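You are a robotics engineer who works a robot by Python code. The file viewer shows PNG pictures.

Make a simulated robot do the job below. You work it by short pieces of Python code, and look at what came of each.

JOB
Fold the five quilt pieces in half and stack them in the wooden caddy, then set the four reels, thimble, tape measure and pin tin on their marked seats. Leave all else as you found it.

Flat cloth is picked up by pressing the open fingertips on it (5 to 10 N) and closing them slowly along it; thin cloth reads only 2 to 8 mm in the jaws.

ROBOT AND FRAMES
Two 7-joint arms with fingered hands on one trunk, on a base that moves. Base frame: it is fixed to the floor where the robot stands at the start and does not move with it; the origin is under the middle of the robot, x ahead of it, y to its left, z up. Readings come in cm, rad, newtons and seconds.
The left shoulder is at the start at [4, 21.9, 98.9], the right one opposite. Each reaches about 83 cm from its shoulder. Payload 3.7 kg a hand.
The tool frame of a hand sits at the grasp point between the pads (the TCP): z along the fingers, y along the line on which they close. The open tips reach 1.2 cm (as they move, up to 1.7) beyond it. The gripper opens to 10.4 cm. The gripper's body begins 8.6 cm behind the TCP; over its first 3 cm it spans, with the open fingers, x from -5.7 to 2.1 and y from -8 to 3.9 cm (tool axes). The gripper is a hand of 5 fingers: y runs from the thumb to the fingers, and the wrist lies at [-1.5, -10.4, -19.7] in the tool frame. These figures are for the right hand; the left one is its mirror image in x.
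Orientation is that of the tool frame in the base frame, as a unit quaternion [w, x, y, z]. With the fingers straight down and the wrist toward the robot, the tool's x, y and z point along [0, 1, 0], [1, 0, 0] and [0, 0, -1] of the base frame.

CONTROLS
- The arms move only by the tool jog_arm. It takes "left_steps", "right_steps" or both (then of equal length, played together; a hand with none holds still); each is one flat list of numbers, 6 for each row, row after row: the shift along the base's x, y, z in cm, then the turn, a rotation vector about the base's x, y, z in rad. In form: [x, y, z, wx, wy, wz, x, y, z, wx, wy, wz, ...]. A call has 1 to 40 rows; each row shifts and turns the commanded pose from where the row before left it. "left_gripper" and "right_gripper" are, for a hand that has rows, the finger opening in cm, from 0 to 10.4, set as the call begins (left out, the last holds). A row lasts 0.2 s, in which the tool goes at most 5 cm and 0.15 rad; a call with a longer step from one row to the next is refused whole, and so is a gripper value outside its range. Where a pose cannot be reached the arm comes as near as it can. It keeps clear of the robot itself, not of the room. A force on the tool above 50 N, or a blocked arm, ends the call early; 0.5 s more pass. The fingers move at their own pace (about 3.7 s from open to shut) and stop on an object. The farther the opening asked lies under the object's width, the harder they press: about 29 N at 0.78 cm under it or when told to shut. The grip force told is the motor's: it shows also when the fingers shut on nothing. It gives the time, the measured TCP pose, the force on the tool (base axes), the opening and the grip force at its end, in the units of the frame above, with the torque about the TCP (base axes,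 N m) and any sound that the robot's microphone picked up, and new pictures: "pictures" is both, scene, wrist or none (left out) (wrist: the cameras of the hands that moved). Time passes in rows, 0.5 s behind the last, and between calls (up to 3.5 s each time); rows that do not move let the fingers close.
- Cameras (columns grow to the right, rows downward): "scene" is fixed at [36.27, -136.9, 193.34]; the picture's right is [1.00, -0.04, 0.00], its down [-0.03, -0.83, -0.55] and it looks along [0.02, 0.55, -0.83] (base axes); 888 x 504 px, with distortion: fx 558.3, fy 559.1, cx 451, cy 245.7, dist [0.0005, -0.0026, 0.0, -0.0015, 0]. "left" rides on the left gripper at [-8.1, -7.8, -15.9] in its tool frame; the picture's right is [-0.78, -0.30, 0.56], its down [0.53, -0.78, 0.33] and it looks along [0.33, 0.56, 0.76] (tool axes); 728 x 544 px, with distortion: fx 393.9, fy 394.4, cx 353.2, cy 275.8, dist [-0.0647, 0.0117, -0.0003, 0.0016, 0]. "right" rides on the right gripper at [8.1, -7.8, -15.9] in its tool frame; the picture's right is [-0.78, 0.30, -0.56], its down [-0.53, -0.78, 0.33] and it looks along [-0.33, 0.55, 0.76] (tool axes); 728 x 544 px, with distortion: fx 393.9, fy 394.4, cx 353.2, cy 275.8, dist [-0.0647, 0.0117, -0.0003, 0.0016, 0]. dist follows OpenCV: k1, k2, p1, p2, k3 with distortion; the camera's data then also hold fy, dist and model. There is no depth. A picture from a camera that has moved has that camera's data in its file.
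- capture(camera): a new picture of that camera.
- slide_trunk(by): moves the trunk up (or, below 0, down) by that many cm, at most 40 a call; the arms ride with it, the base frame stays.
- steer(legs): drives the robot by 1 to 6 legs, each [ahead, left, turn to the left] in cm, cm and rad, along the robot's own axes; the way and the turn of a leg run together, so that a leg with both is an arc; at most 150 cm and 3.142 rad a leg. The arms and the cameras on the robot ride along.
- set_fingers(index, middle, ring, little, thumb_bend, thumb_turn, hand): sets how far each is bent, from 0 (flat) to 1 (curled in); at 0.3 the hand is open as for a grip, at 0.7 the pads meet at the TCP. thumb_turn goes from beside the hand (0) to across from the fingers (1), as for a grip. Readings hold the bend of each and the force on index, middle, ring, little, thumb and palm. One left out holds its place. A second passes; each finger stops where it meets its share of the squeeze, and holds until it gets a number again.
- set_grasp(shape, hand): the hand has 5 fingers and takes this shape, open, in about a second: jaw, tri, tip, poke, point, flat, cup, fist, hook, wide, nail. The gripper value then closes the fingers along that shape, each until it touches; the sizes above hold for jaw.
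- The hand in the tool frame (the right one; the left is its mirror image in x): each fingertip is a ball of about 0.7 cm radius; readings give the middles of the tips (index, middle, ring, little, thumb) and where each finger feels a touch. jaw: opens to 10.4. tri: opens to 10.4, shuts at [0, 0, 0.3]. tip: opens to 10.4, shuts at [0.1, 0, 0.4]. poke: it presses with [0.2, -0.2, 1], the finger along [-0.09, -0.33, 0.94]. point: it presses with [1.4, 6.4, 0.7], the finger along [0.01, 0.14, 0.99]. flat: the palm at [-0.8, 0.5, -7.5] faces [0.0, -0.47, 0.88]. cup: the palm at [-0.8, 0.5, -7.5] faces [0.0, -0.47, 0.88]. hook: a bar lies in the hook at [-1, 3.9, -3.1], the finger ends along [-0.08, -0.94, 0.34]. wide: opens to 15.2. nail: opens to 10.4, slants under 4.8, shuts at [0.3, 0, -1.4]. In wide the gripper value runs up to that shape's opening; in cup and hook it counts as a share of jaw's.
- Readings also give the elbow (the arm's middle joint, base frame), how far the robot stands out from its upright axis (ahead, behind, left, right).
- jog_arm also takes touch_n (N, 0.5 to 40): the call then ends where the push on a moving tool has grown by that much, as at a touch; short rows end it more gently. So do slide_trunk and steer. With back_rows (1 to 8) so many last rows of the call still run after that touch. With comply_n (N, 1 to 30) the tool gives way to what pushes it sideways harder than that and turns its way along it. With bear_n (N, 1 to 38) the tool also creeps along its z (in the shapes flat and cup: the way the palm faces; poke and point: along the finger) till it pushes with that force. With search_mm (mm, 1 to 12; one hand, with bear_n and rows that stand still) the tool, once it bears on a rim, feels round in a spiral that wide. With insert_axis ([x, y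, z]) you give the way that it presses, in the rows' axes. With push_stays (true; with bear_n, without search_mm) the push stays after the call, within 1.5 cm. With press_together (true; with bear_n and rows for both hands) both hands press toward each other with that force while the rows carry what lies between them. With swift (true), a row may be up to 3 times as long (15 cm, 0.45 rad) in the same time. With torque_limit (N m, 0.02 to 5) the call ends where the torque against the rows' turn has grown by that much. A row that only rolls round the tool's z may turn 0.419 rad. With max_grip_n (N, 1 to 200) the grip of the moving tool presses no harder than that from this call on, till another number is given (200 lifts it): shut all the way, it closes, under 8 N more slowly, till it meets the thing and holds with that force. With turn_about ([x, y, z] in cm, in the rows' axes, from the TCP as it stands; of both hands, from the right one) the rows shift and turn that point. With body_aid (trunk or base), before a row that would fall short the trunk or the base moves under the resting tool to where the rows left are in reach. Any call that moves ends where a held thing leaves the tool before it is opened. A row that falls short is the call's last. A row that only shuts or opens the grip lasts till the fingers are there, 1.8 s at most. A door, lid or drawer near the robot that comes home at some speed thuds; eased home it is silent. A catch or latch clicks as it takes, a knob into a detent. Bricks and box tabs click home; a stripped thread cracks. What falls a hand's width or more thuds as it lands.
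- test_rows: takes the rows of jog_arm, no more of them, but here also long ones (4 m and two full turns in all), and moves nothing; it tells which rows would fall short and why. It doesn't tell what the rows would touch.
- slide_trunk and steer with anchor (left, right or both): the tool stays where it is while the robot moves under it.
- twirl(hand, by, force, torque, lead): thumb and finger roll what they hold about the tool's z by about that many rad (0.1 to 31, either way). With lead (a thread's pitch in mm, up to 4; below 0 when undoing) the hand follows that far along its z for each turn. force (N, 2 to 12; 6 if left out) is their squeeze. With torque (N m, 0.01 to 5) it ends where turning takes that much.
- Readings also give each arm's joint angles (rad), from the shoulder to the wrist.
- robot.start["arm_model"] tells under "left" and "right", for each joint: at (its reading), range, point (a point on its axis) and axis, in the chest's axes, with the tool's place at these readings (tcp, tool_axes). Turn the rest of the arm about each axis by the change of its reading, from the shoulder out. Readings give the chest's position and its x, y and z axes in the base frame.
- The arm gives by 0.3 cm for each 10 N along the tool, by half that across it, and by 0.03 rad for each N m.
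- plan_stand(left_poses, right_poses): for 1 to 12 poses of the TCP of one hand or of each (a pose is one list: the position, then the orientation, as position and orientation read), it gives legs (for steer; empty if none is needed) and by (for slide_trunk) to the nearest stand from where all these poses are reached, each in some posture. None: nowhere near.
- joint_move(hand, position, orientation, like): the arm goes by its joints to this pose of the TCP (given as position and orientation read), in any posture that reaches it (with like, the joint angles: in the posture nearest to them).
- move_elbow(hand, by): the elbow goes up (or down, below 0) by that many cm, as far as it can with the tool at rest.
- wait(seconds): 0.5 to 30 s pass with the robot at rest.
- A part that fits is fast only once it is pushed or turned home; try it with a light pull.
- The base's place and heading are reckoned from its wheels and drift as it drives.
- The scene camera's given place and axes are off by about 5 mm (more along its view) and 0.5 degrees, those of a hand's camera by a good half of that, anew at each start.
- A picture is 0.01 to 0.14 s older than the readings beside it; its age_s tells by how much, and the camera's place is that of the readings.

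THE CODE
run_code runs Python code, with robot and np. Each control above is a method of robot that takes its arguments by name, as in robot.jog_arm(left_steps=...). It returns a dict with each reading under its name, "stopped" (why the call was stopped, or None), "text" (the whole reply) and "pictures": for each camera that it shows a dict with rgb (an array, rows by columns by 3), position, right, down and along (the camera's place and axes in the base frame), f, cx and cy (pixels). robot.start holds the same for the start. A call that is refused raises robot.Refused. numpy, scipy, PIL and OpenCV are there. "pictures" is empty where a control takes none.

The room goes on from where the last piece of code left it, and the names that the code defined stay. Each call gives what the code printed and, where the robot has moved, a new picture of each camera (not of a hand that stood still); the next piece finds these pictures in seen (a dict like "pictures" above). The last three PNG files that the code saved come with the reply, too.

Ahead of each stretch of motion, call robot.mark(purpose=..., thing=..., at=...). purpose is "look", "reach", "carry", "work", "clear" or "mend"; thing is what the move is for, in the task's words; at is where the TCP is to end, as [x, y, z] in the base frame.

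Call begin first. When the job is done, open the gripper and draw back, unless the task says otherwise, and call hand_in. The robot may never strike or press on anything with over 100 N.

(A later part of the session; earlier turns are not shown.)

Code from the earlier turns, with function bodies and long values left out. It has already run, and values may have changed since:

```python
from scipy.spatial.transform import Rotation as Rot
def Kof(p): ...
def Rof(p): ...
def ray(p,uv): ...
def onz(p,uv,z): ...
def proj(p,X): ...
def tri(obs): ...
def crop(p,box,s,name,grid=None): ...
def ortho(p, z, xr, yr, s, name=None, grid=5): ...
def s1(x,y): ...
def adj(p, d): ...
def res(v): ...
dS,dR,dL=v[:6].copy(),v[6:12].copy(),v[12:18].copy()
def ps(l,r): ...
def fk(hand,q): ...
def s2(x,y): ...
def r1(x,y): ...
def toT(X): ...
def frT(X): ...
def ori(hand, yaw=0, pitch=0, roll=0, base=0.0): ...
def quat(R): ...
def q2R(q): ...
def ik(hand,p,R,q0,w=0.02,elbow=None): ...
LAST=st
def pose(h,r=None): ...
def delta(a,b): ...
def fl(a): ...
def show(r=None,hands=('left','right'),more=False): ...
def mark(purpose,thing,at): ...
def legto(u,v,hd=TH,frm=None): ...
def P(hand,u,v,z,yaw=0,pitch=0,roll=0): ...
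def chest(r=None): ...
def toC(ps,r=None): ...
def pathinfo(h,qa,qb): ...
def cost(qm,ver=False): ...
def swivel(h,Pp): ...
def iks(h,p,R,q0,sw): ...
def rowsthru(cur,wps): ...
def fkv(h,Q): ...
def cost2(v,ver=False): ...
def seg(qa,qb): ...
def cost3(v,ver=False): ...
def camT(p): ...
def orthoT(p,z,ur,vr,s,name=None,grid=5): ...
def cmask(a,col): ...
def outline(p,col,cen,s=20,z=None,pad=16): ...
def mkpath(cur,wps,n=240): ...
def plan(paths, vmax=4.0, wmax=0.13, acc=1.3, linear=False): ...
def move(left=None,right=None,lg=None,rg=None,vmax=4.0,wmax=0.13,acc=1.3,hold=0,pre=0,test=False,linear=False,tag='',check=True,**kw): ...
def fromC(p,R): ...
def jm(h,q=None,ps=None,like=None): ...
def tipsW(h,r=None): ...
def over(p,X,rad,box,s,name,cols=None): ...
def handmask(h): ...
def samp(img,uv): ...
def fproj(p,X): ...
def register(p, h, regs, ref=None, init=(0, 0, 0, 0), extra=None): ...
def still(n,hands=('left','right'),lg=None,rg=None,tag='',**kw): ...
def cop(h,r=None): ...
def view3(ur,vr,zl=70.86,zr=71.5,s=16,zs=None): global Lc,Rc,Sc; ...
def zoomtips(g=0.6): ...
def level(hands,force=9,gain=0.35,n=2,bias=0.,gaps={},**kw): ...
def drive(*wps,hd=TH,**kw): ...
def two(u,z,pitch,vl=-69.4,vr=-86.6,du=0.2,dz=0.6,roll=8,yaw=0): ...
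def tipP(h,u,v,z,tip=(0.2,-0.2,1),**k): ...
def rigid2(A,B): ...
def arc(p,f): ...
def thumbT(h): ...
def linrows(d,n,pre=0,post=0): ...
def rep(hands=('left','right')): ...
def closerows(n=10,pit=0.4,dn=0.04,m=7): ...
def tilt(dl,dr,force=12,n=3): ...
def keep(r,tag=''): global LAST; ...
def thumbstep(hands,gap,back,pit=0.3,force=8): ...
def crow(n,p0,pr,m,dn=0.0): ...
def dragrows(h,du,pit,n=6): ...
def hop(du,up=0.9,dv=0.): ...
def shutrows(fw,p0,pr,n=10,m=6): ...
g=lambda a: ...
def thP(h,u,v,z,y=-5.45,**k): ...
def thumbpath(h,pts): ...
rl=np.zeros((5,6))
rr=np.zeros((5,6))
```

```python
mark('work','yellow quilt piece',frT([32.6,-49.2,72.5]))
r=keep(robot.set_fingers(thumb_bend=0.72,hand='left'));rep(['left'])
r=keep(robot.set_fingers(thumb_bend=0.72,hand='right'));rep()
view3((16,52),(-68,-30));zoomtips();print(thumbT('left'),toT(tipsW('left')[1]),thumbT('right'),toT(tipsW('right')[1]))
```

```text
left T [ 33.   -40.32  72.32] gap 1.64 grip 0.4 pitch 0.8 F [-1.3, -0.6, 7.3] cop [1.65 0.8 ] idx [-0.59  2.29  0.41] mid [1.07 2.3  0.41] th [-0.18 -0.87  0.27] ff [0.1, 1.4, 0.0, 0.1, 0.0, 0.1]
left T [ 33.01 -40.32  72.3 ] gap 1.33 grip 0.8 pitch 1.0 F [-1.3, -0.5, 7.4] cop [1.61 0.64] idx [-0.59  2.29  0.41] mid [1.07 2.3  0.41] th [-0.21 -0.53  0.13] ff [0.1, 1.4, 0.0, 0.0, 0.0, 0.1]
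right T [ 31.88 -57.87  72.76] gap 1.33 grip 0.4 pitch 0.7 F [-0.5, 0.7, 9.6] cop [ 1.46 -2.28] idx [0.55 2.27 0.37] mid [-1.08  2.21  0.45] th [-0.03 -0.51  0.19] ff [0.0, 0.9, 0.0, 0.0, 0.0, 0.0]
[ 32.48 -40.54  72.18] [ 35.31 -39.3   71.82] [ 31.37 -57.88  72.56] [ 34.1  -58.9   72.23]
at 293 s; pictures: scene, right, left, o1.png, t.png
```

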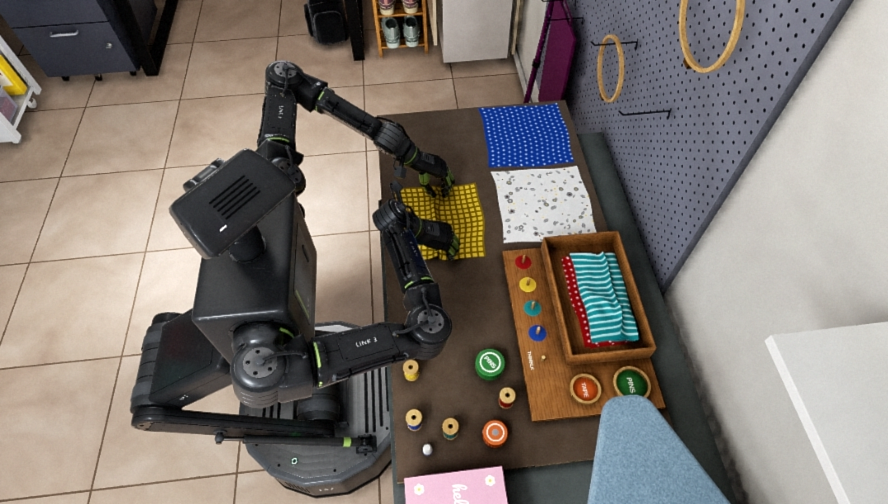

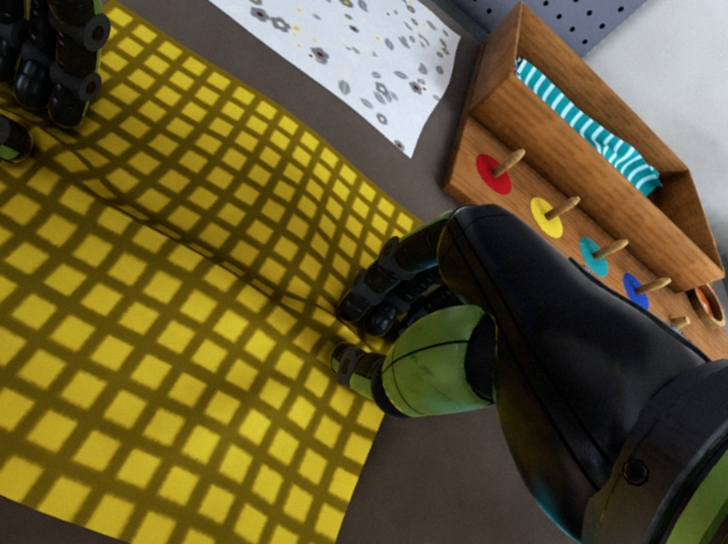

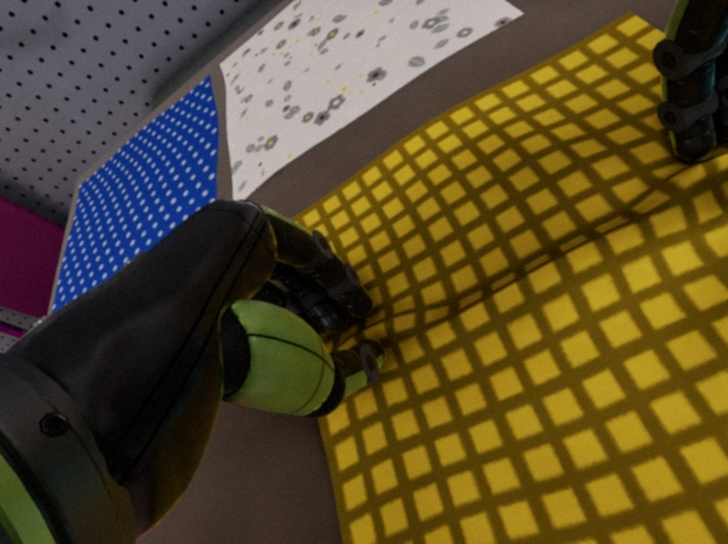

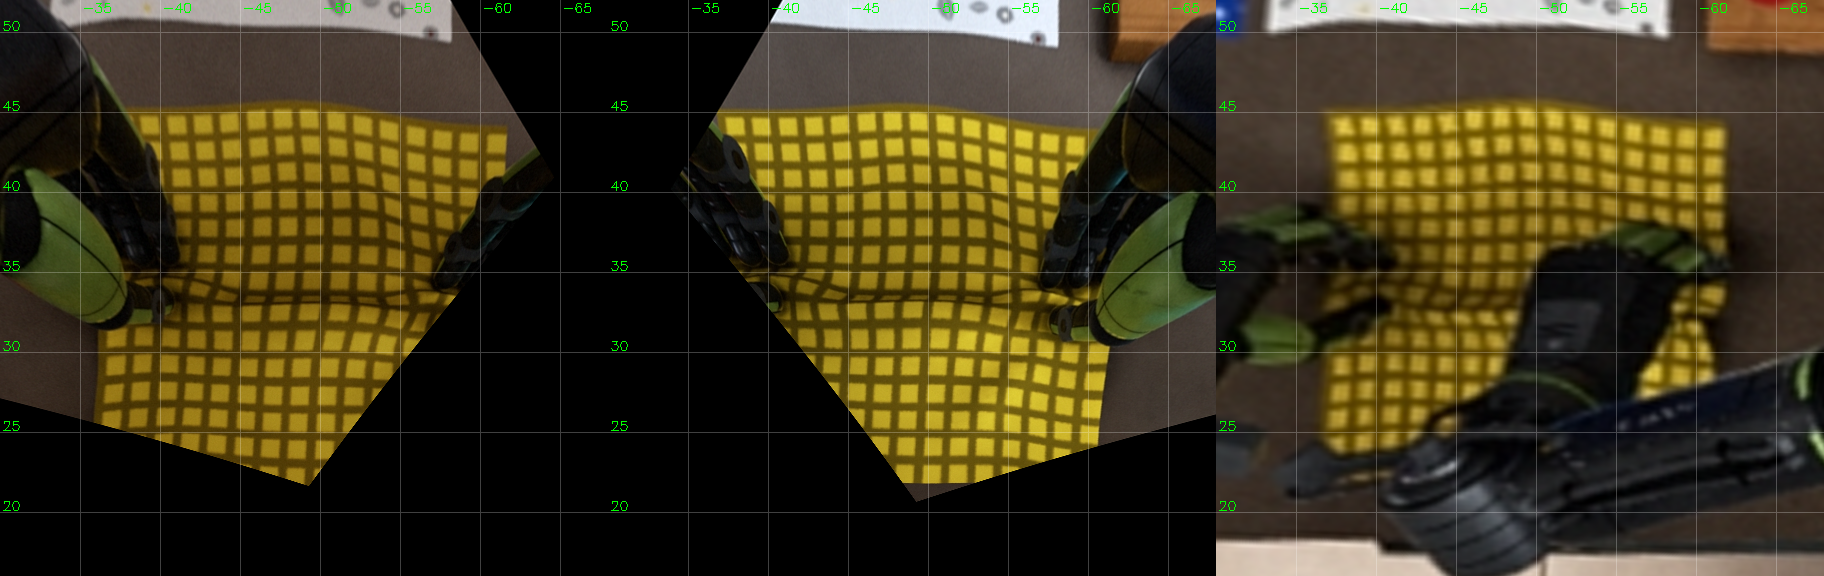

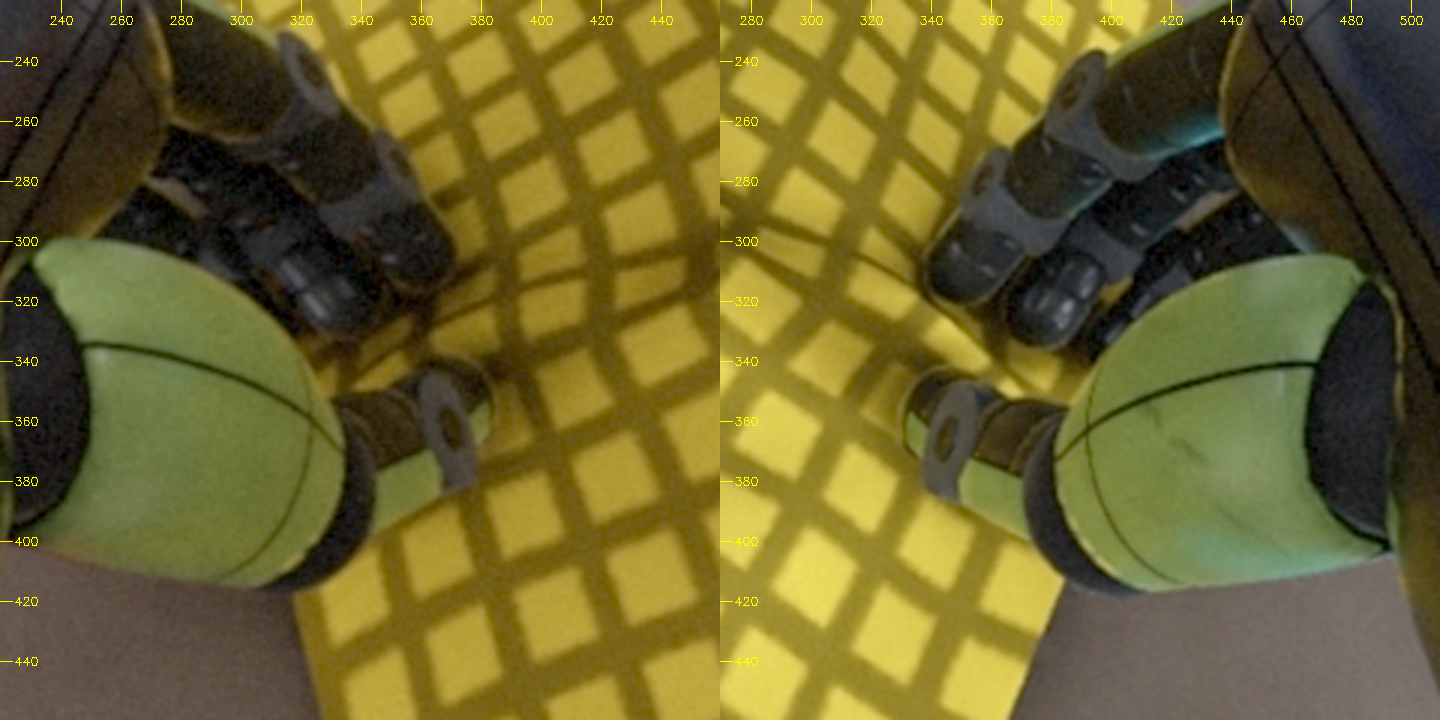

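```python
def tiltabout(h,deg,k=1,n=4):
    p,R=pose(h);tip=np.array(LAST[h+'_fingertips'][k]);c=p+R@(tip+[0,0,0.7])
    R2=Rot.from_rotvec(frT([0,-np.radians(deg),0])).as_matrix()@R;p2=c-R2@(tip+[0,0,0.7])
    rows=np.zeros((n,6));rows[:2]=np.array(delta((p,R),(p2,R2)))/2;return fl(rows)
r=keep(robot.jog_arm(left_steps=tiltabout('left',6.0),right_steps=tiltabout('right',5.5),bear_n=7));rep()
view3((16,52),(-68,-30));zoomtips();print(thumbT('left'),toT(tipsW('left')[1]),thumbT('right'),toT(tipsW('right')[1]))
```

```text
left T [ 32.79 -40.33  72.14] gap 1.21 grip 0.2 pitch 6.9 F [-2.0, 0.5, 7.3] cop [ 1.02 -0.02] idx [-0.59  2.29  0.41] mid [1.11 2.36 0.43] th [-0.28 -0.28  0.1 ] ff [0.0, 1.0, 0.1, 0.0, 0.0, 0.0]
right T [ 31.73 -57.88  72.63] gap 1.05 grip 0.1 pitch 6.0 F [-1.1, -0.3, 6.3] cop [ 0.18 -0.43] idx [0.55 2.27 0.37] mid [-1.1   2.31  0.42] th [ 0.07 -0.37  0.14] ff [0.0, 0.1, 0.0, 0.1, 0.0, 0.1]
[ 32.52 -40.62  72.04] [ 35.2  -39.27  71.89] [ 31.37 -57.8   72.46] [ 34.08 -58.93  72.34]
at 294 s; pictures: scene, right, left, o1.png, t.png
```

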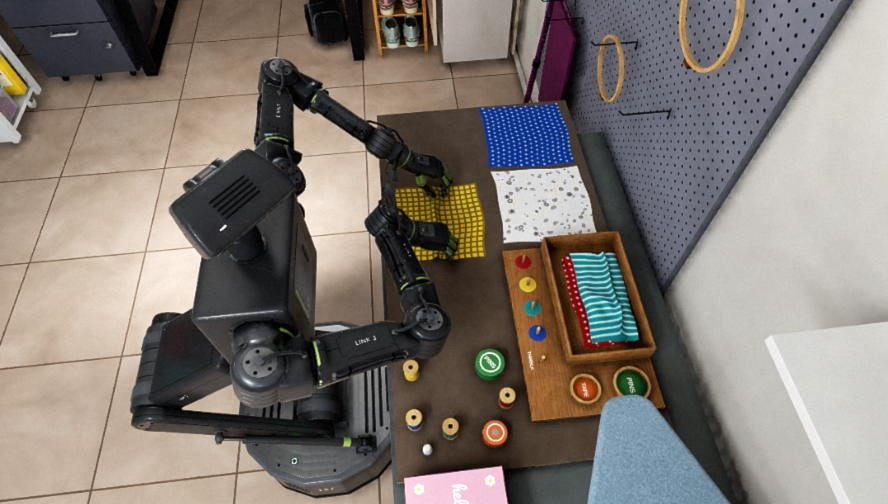

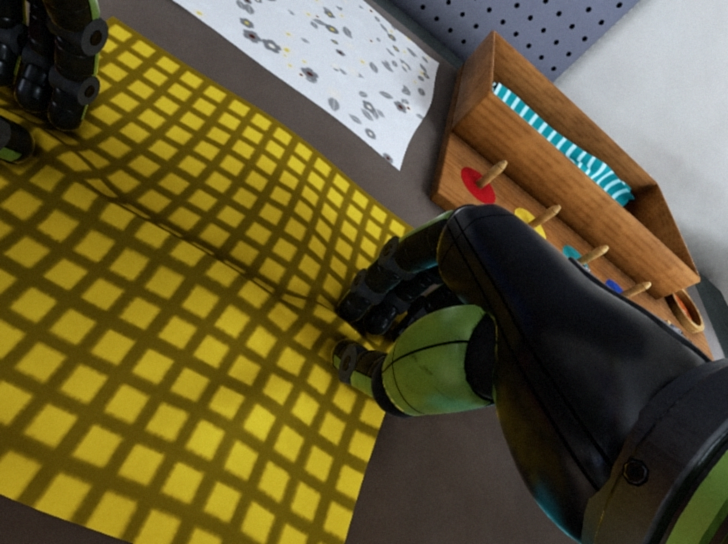

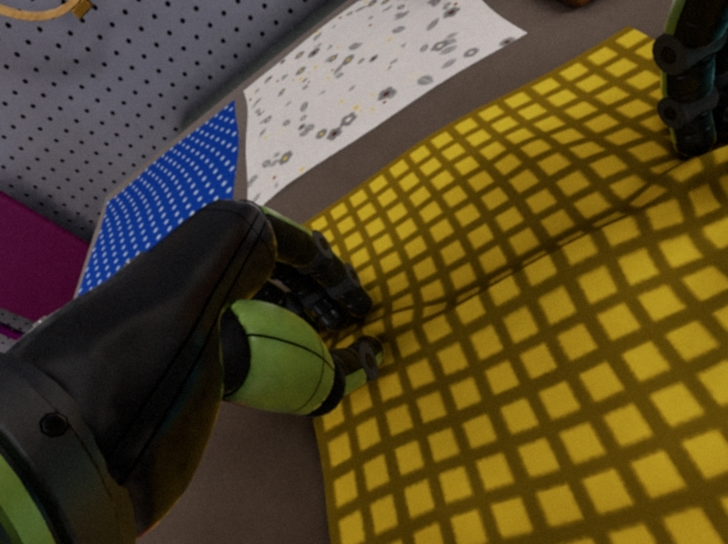

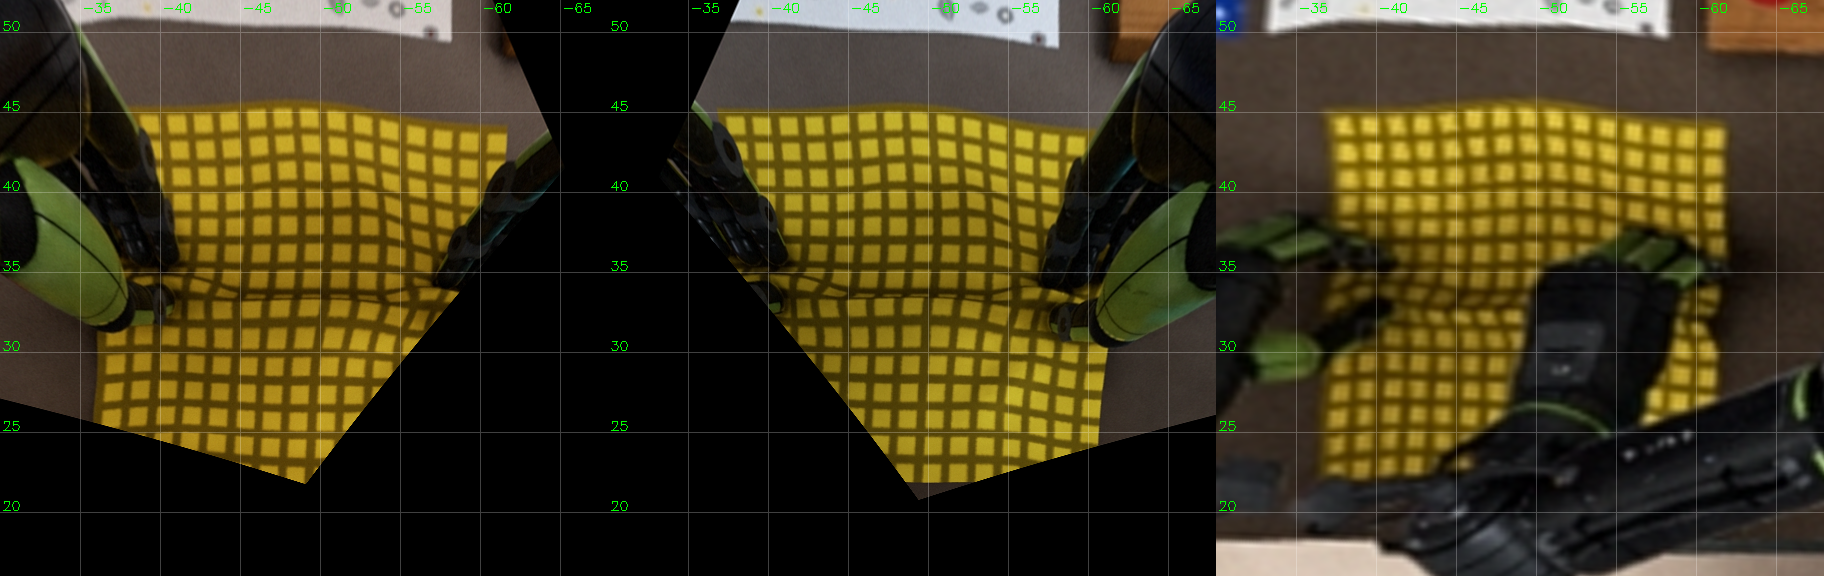

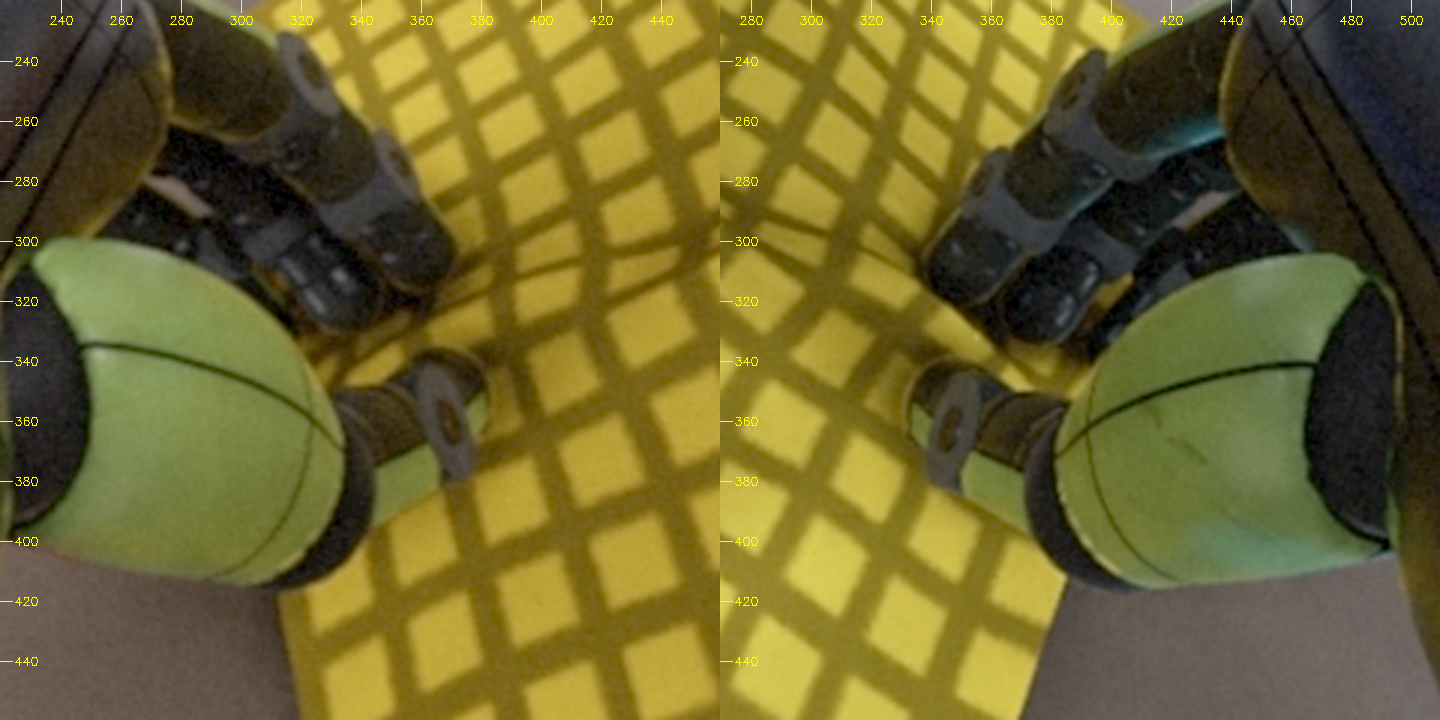

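```python
r=keep(robot.jog_arm(left_steps=shutrows(1.3,1.2,0.0,n=8,m=5),right_steps=shutrows(1.3,0.3,0.0,n=8,m=5),left_gripper=0.,right_gripper=0.,max_grip_n=10,bear_n=8));rep()
view3((16,52),(-68,-30));zoomtips();print(thumbT('left'),toT(tipsW('left')[1]),thumbT('right'),toT(tipsW('right')[1]))
```

```text
left T [ 34.11 -40.35  72.3 ] gap 0.0 grip 9.7 pitch 7.7 F [-0.8, -0.8, 5.0] cop [-0.64 -0.36] idx [-0.73  0.43  0.33] mid [1.16 0.22 0.27] th [-0.07 -0.42  0.19] ff [0.1, 0.0, 0.0, 0.0, 0.0, 0.0]
right T [ 32.93 -57.84  72.91] gap 0.0 grip 10.2 pitch 6.3 F [-1.2, 1.0, 7.5] cop [-1.16 -0.21] idx [0.75 0.43 0.4 ] mid [-1.13  0.43  0.36] th [ 0.12 -0.9   0.44] ff [0.1, 0.0, 0.0, 0.1, 0.0, 0.0]
[ 33.71 -40.44  72.06] [ 34.38 -39.22  71.94] [ 32.09 -57.67  72.39] [ 33.41 -58.92  72.48]
at 296 s; pictures: scene, right, left, o1.png, t.png
```

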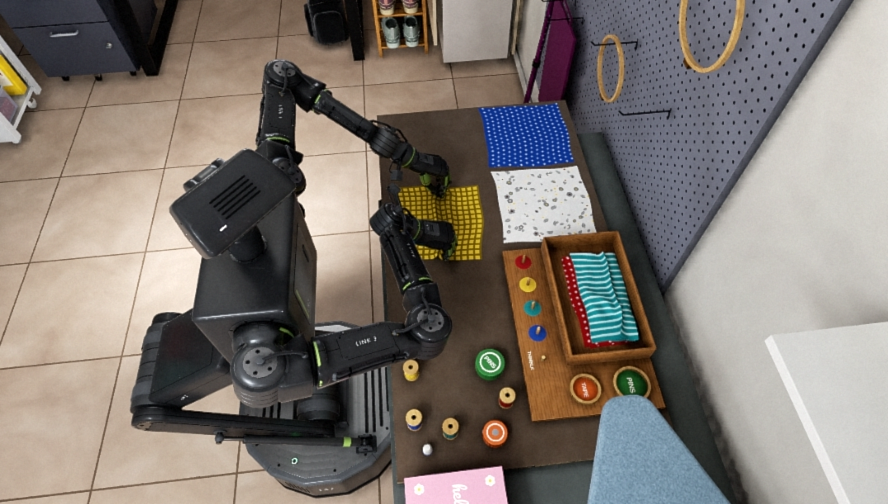

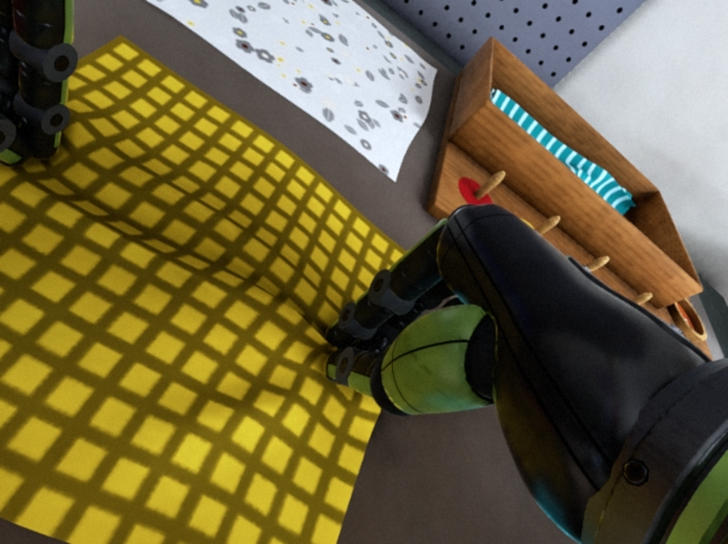

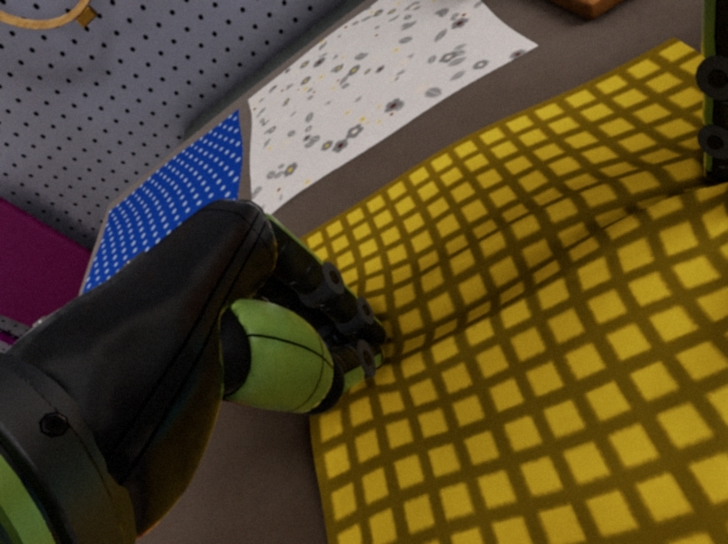

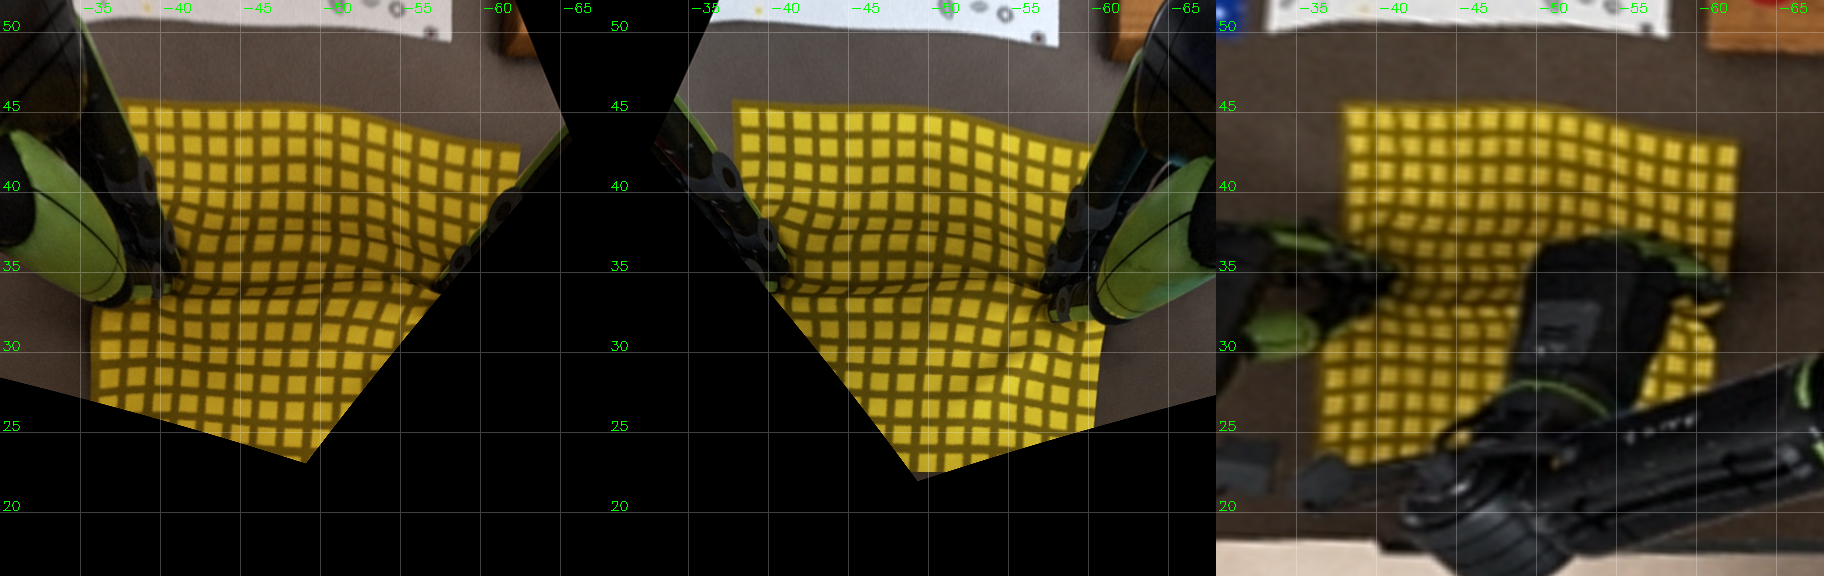

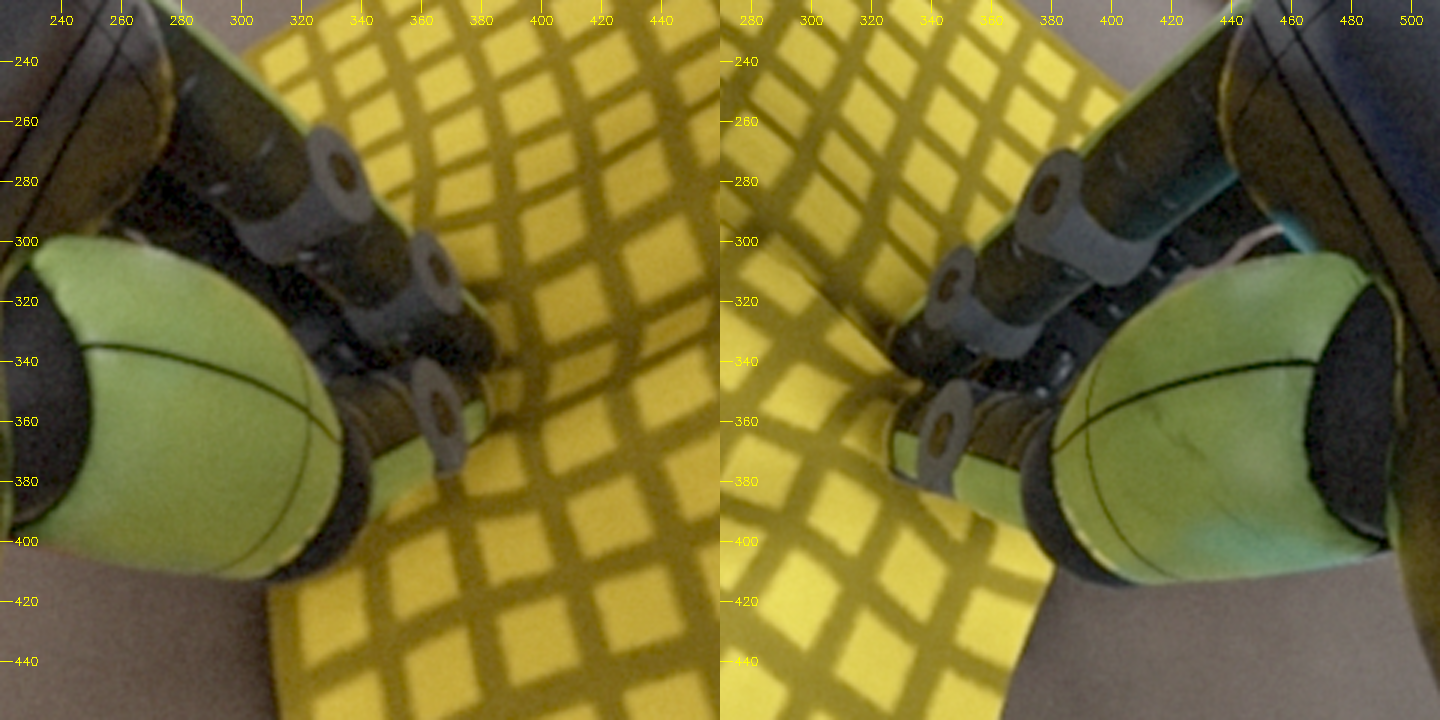

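```python
mark('carry','yellow quilt piece',frT([33.5,-49.1,75]))
r=move([P('left',34.1,-40.4,74.6,roll=6,pitch=5)],[P('right',32.9,-57.8,75.2,roll=6,pitch=5)],vmax=0.8,acc=0.4,hold=1,max_grip_n=12);rep()
view3((16,52),(-68,-30));zoomtips()
```

```text
left T [ 34.16 -40.29  74.38] gap 0.0 grip 12.0 pitch 4.9 F [0.0, 0.0, -0.2] cop - idx [-0.47  0.51  0.47] mid [1.02 0.17 0.41] th [-0.11 -0.27  0.22] ff [0.0, 0.0, 0.0, 0.0, 0.0, 0.0]
right T [ 33.1  -57.91  74.68] gap 0.0 grip 12.4 pitch 5.1 F [0.6, 0.6, -0.4] cop - idx [0.52 0.49 0.51] mid [-1.21  0.21  0.32] th [ 0.07 -0.72  0.31] ff [0.1, 0.0, 0.1, 0.0, 0.0, 0.0]
at 297 s; pictures: scene, right, left, o1.png, t.png
```

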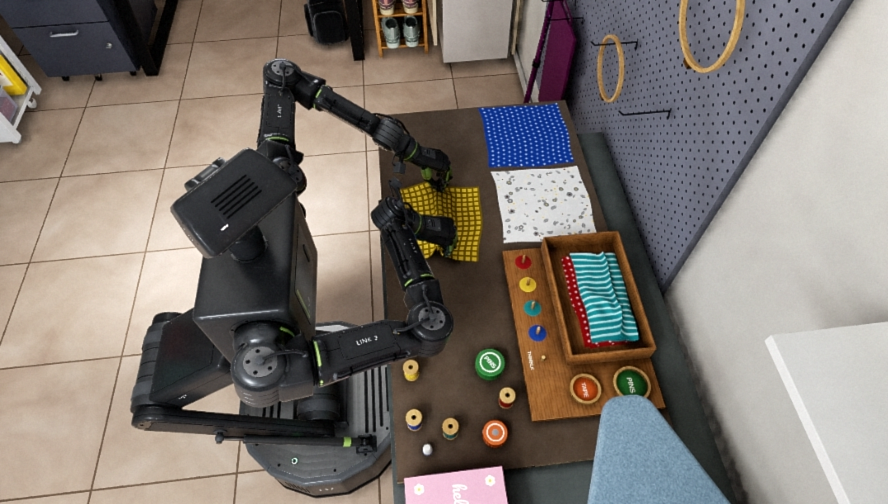

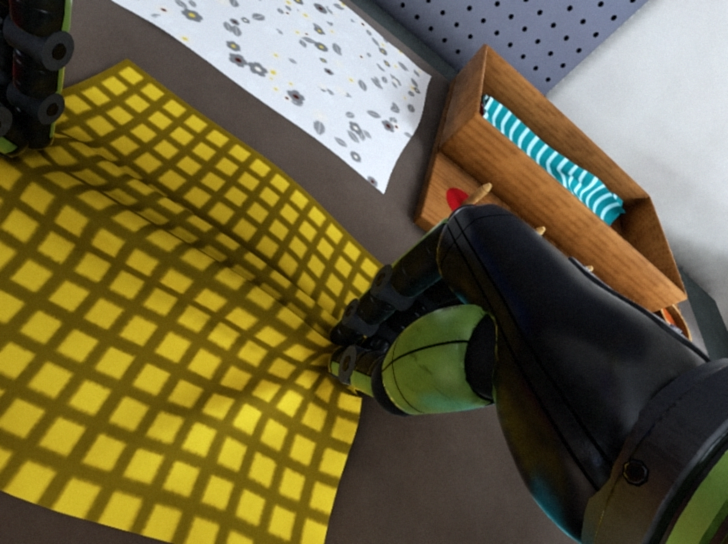

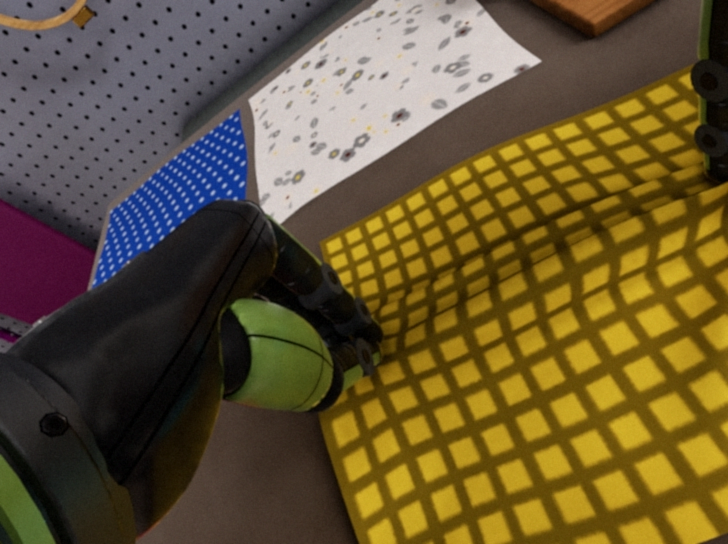

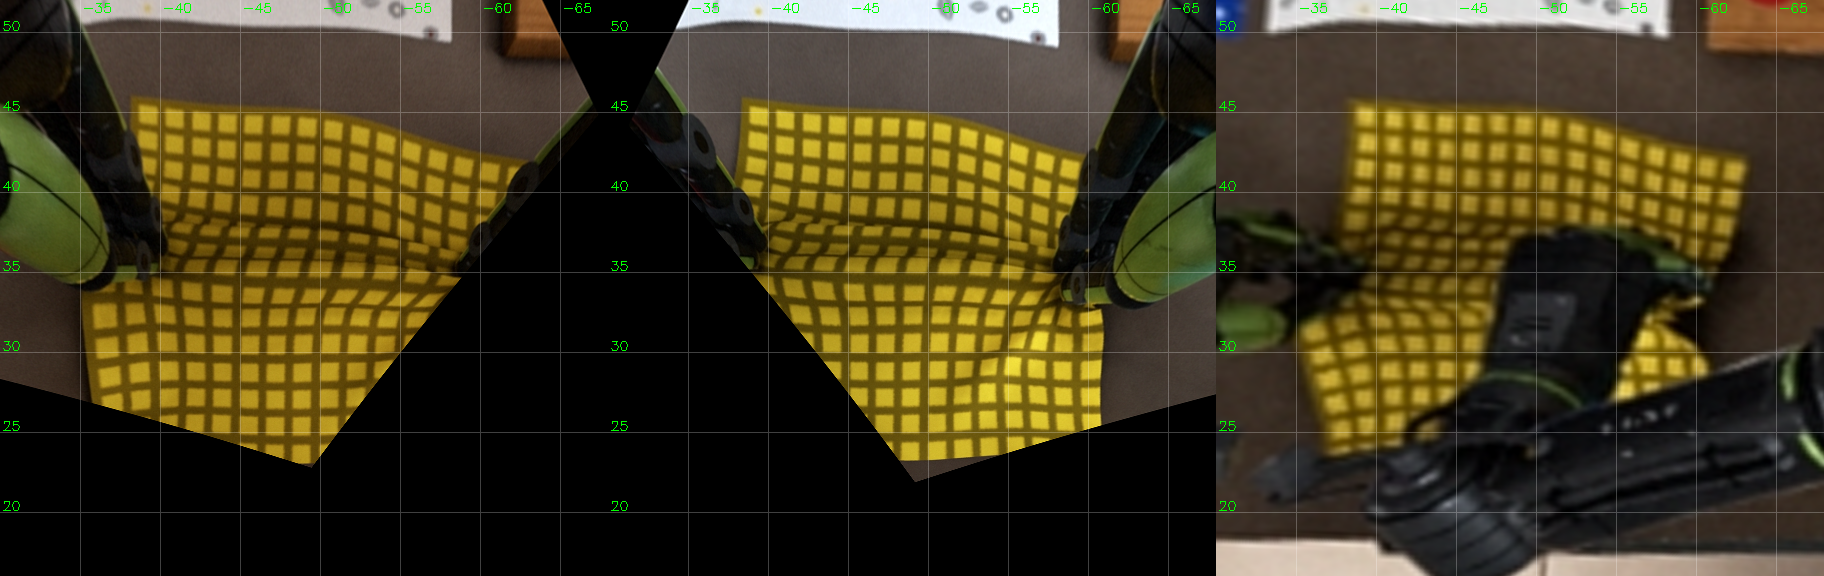

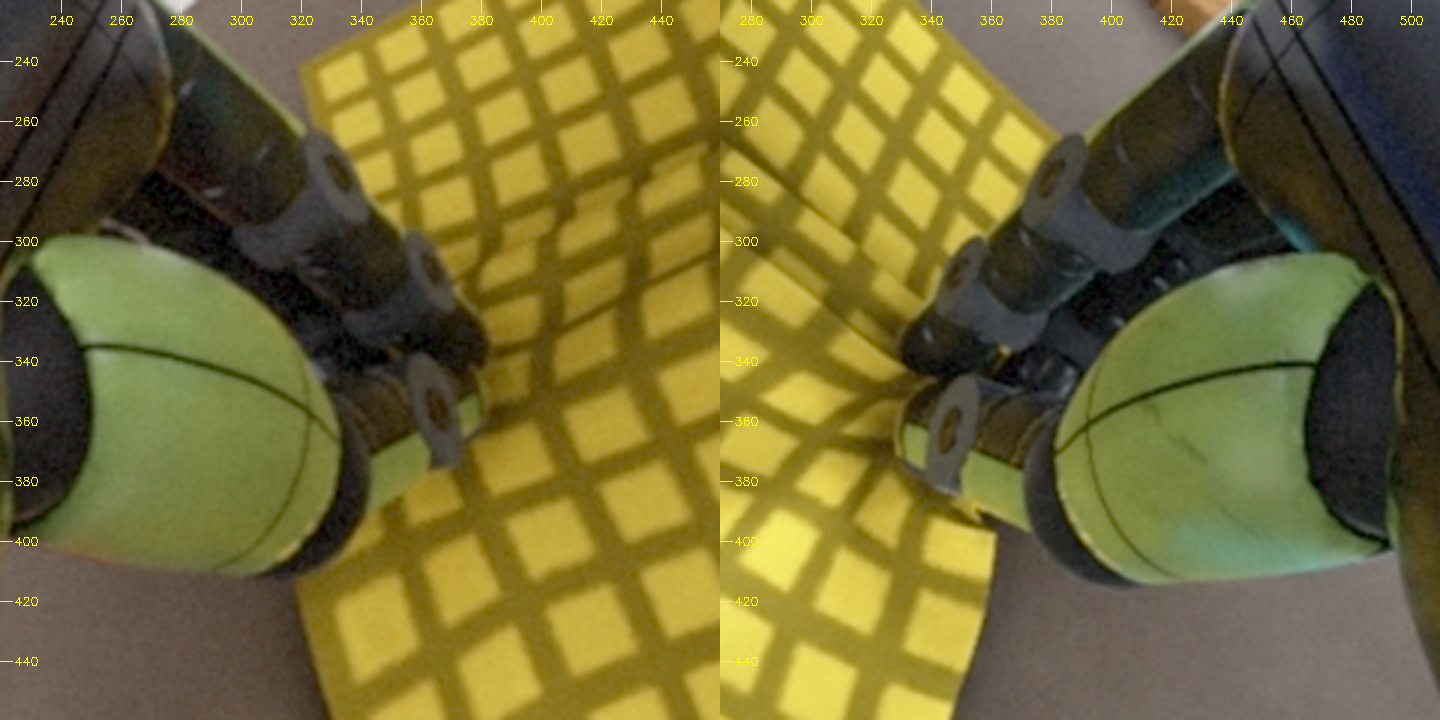

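```python
mark('carry','yellow quilt piece',frT([47,-72,91]))
W=[(P('left',33.9,-40.6,78,roll=7,pitch=4),P('right',33.2,-57.8,78.5,roll=7,pitch=4)),
   (P('left',34.0,-42,85,roll=8,pitch=4),P('right',33.6,-59.1,85.6,roll=8,pitch=4)),
   (P('left',39,-52,90.5,roll=8,pitch=7),P('right',38.6,-69.1,91.1,roll=8,pitch=7)),
   (P('left',48,-66,92,roll=8,pitch=12),P('right',47.6,-83.1,92.6,roll=8,pitch=12))]
r=move([w[0] for w in W],[w[1] for w in W],vmax=2.0,acc=0.3,hold=1)
rep();print(toT(LAST['left_elbow']),toT(LAST['right_elbow']))
Lc=robot.capture(camera='left')['pictures']['left'];Rc=robot.capture(camera='right')['pictures']['right'];Sc=robot.capture(camera='scene')['pictures']['scene']
crop(Sc['rgb'],(440,180,660,380),5,'s.png',20)
```

```text
left T [ 48.04 -65.99  91.98] gap 0.0 grip 11.8 pitch 11.6 F [0.0, 0.2, -0.1] cop - idx [-0.47  0.51  0.47] mid [1.02 0.17 0.41] th [-0.11 -0.27  0.22] ff [0.0, 0.0, 0.0, 0.0, 0.0, 0.0]
right T [ 47.53 -83.07  92.63] gap 0.0 grip 12.3 pitch 11.3 F [0.4, 0.4, -0.6] cop - idx [0.52 0.49 0.51] mid [-1.22  0.1   0.3 ] th [ 0.07 -0.72  0.31] ff [0.1, 0.0, 0.0, 0.0, 0.0, 0.0]
[ 24.19 -38.35  93.99] [  23.61 -114.39  104.58]
at 304 s; pictures: scene, right, left, s.png
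```

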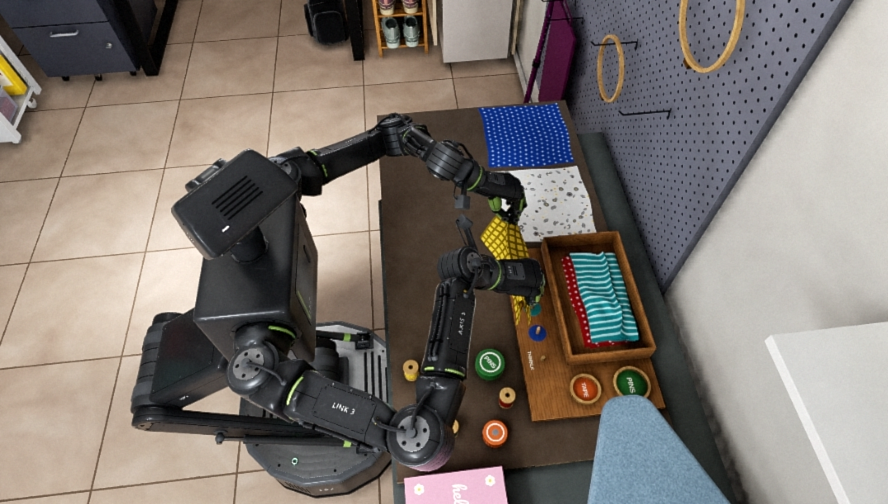

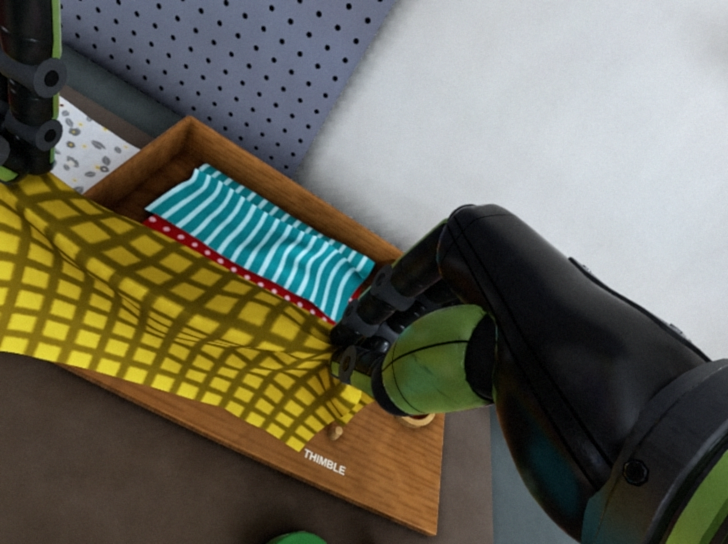

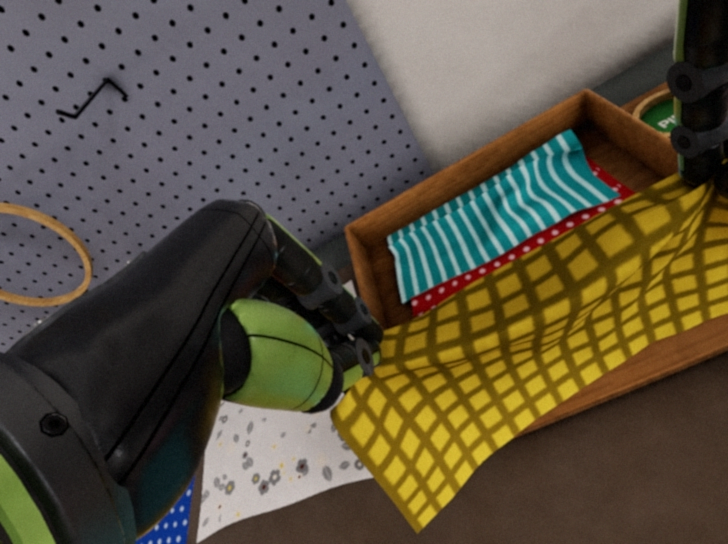

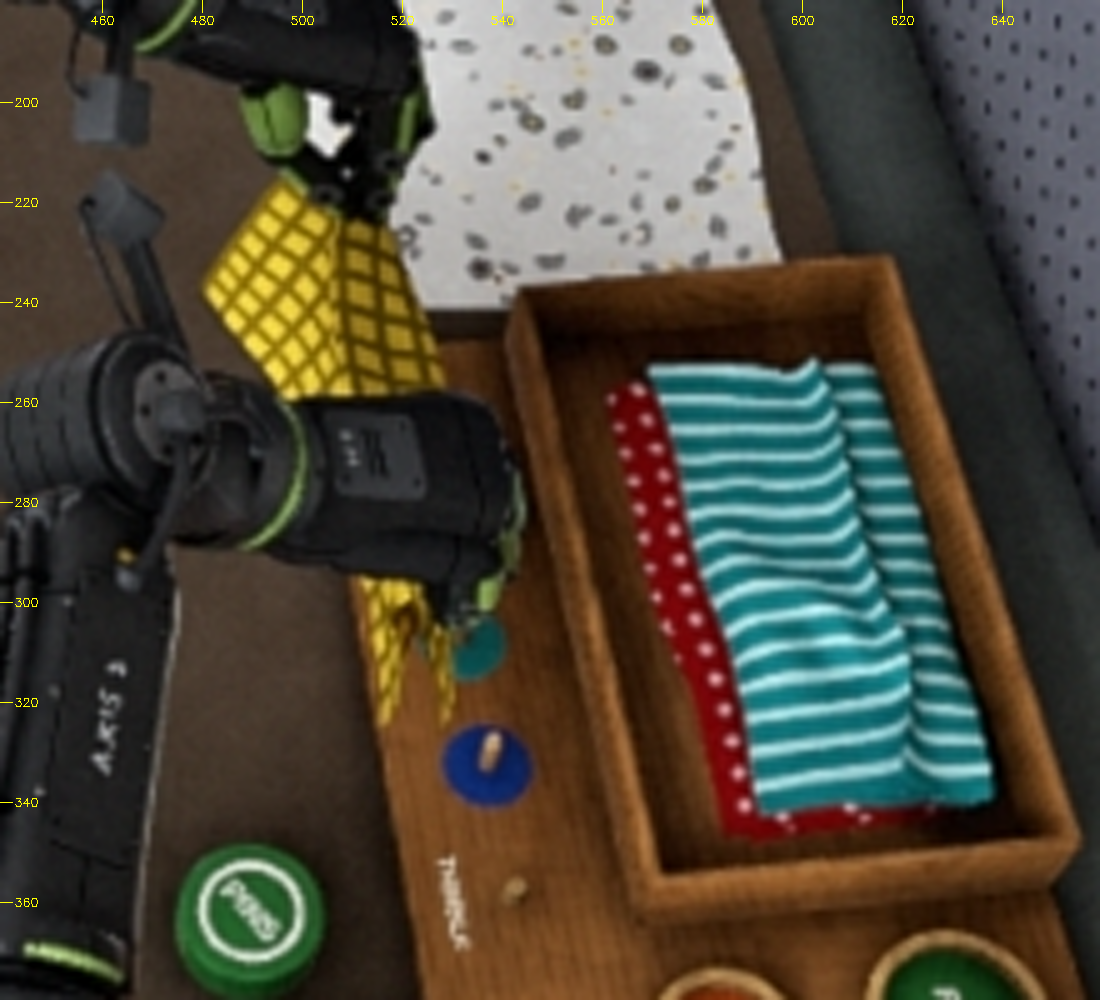

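```python
Sa2=adj(Sc,dS)
for nm,obs in [('near-left',[(Lc,(403,302)),(Rc,(146,210)),(Sa2,(569,253))]),('hump-left',[(Lc,(389,238)),(Rc,(194,170)),(Sa2,(602,251))]),('far-left',[(Rc,(206,164)),(Sa2,(613,253))]),
   ('yel near-left',[(Lc,(419,532)),(Sa2,(480,237))]),('yel near-right',[(Rc,(301,451)),(Sa2,(516,324))])]:
    X,res=tri(obs);print(nm,toT(X),res)
def lay(vl,vr,uf,zf,roll=8):
    return [two(54.5,92,15,vl+0.6,vr+0.6,roll=roll),two(59.5,90,18,vl,vr,roll=roll),two(64.5,85.3,23,vl,vr,roll=roll),two(68.5,zf+4.3,28,vl,vr,roll=roll),two(uf-2,zf+1.6,31,vl,vr,roll=roll),two(uf,zf,33,vl,vr,roll=roll)]
W=lay(-69.0,-86.1,73.2,76.5)
move([w[0] for w in W],[w[1] for w in W],vmax=1.5,acc=0.25,test=True)
```

```text
near-left [ 65.51 -64.71  73.02] [0.32 0.21 0.11]
hump-left [ 73.3  -66.2   74.97] [0.46 0.52 0.14]
far-left [ 76.86 -65.85  73.18] [0.1 0.1]
yel near-left [ 42.45 -61.88  79.86] [0.15 0.15]
yel near-right [ 47.05 -86.33  80.29] [0.18 0.18]
27 rows: every row is in reach
left fingertips at the last pose, as now bent (base frame): [[78.8, -64.1, 76.4], [78.5, -62.5, 76.2], [78.2, -60.8, 76.1], [77.7, -59.2, 77.1], [78.0, -63.7, 76.2]]
right fingertips at the last pose, as now bent (base frame): [[79.6, -80.0, 77.0], [79.4, -81.8, 76.8], [79.4, -83.4, 76.8], [79.1, -85.0, 77.7], [78.6, -80.6, 76.5]]
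at 304 s; pictures: scene
```

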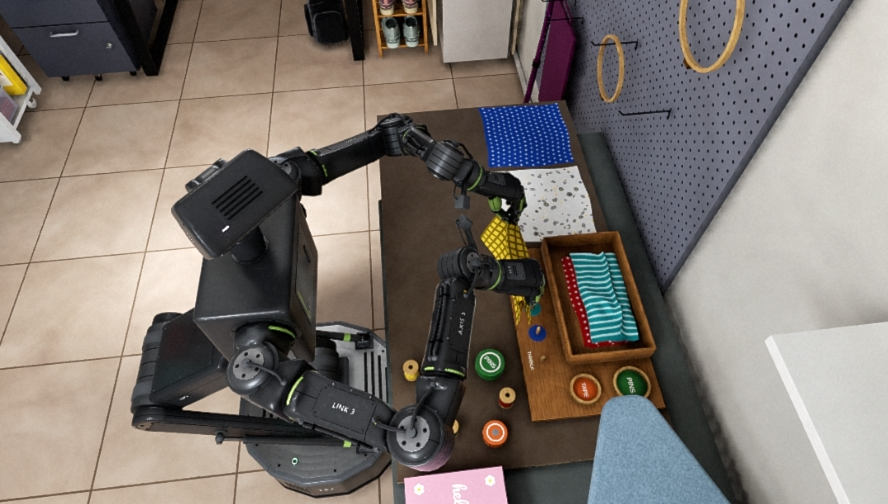

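```python
mark('carry','yellow quilt piece',frT([73,-77.6,76.4]))
W=lay(-69.2,-86.3,73.0,76.4)
r=move([w[0] for w in W],[w[1] for w in W],vmax=1.5,acc=0.25,hold=1)
rep()
Lc=robot.capture(camera='left')['pictures']['left'];Rc=robot.capture(camera='right')['pictures']['right'];Sc=robot.capture(camera='scene')['pictures']['scene']
crop(Sc['rgb'],(500,200,700,400),5,'s.png',20)
```

```text
left T [ 73.17 -69.21  76.32] gap 0.0 grip 12.4 pitch 30.9 F [-0.4, 0.2, 0.3] cop - idx [-0.47  0.51  0.47] mid [1.02 0.17 0.41] th [-0.11 -0.27  0.22] ff [0.0, 0.0, 0.1, 0.1, 0.1, 0.0]
right T [ 72.83 -86.31  77.  ] gap 0.0 grip 11.9 pitch 31.1 F [0.2, 0.2, 0.2] cop - idx [0.52 0.49 0.51] mid [-1.22  0.1   0.3 ] th [ 0.07 -0.72  0.31] ff [0.0, 0.1, 0.0, 0.0, 0.1, 0.0]
at 310 s; pictures: scene, right, left, s.png
```

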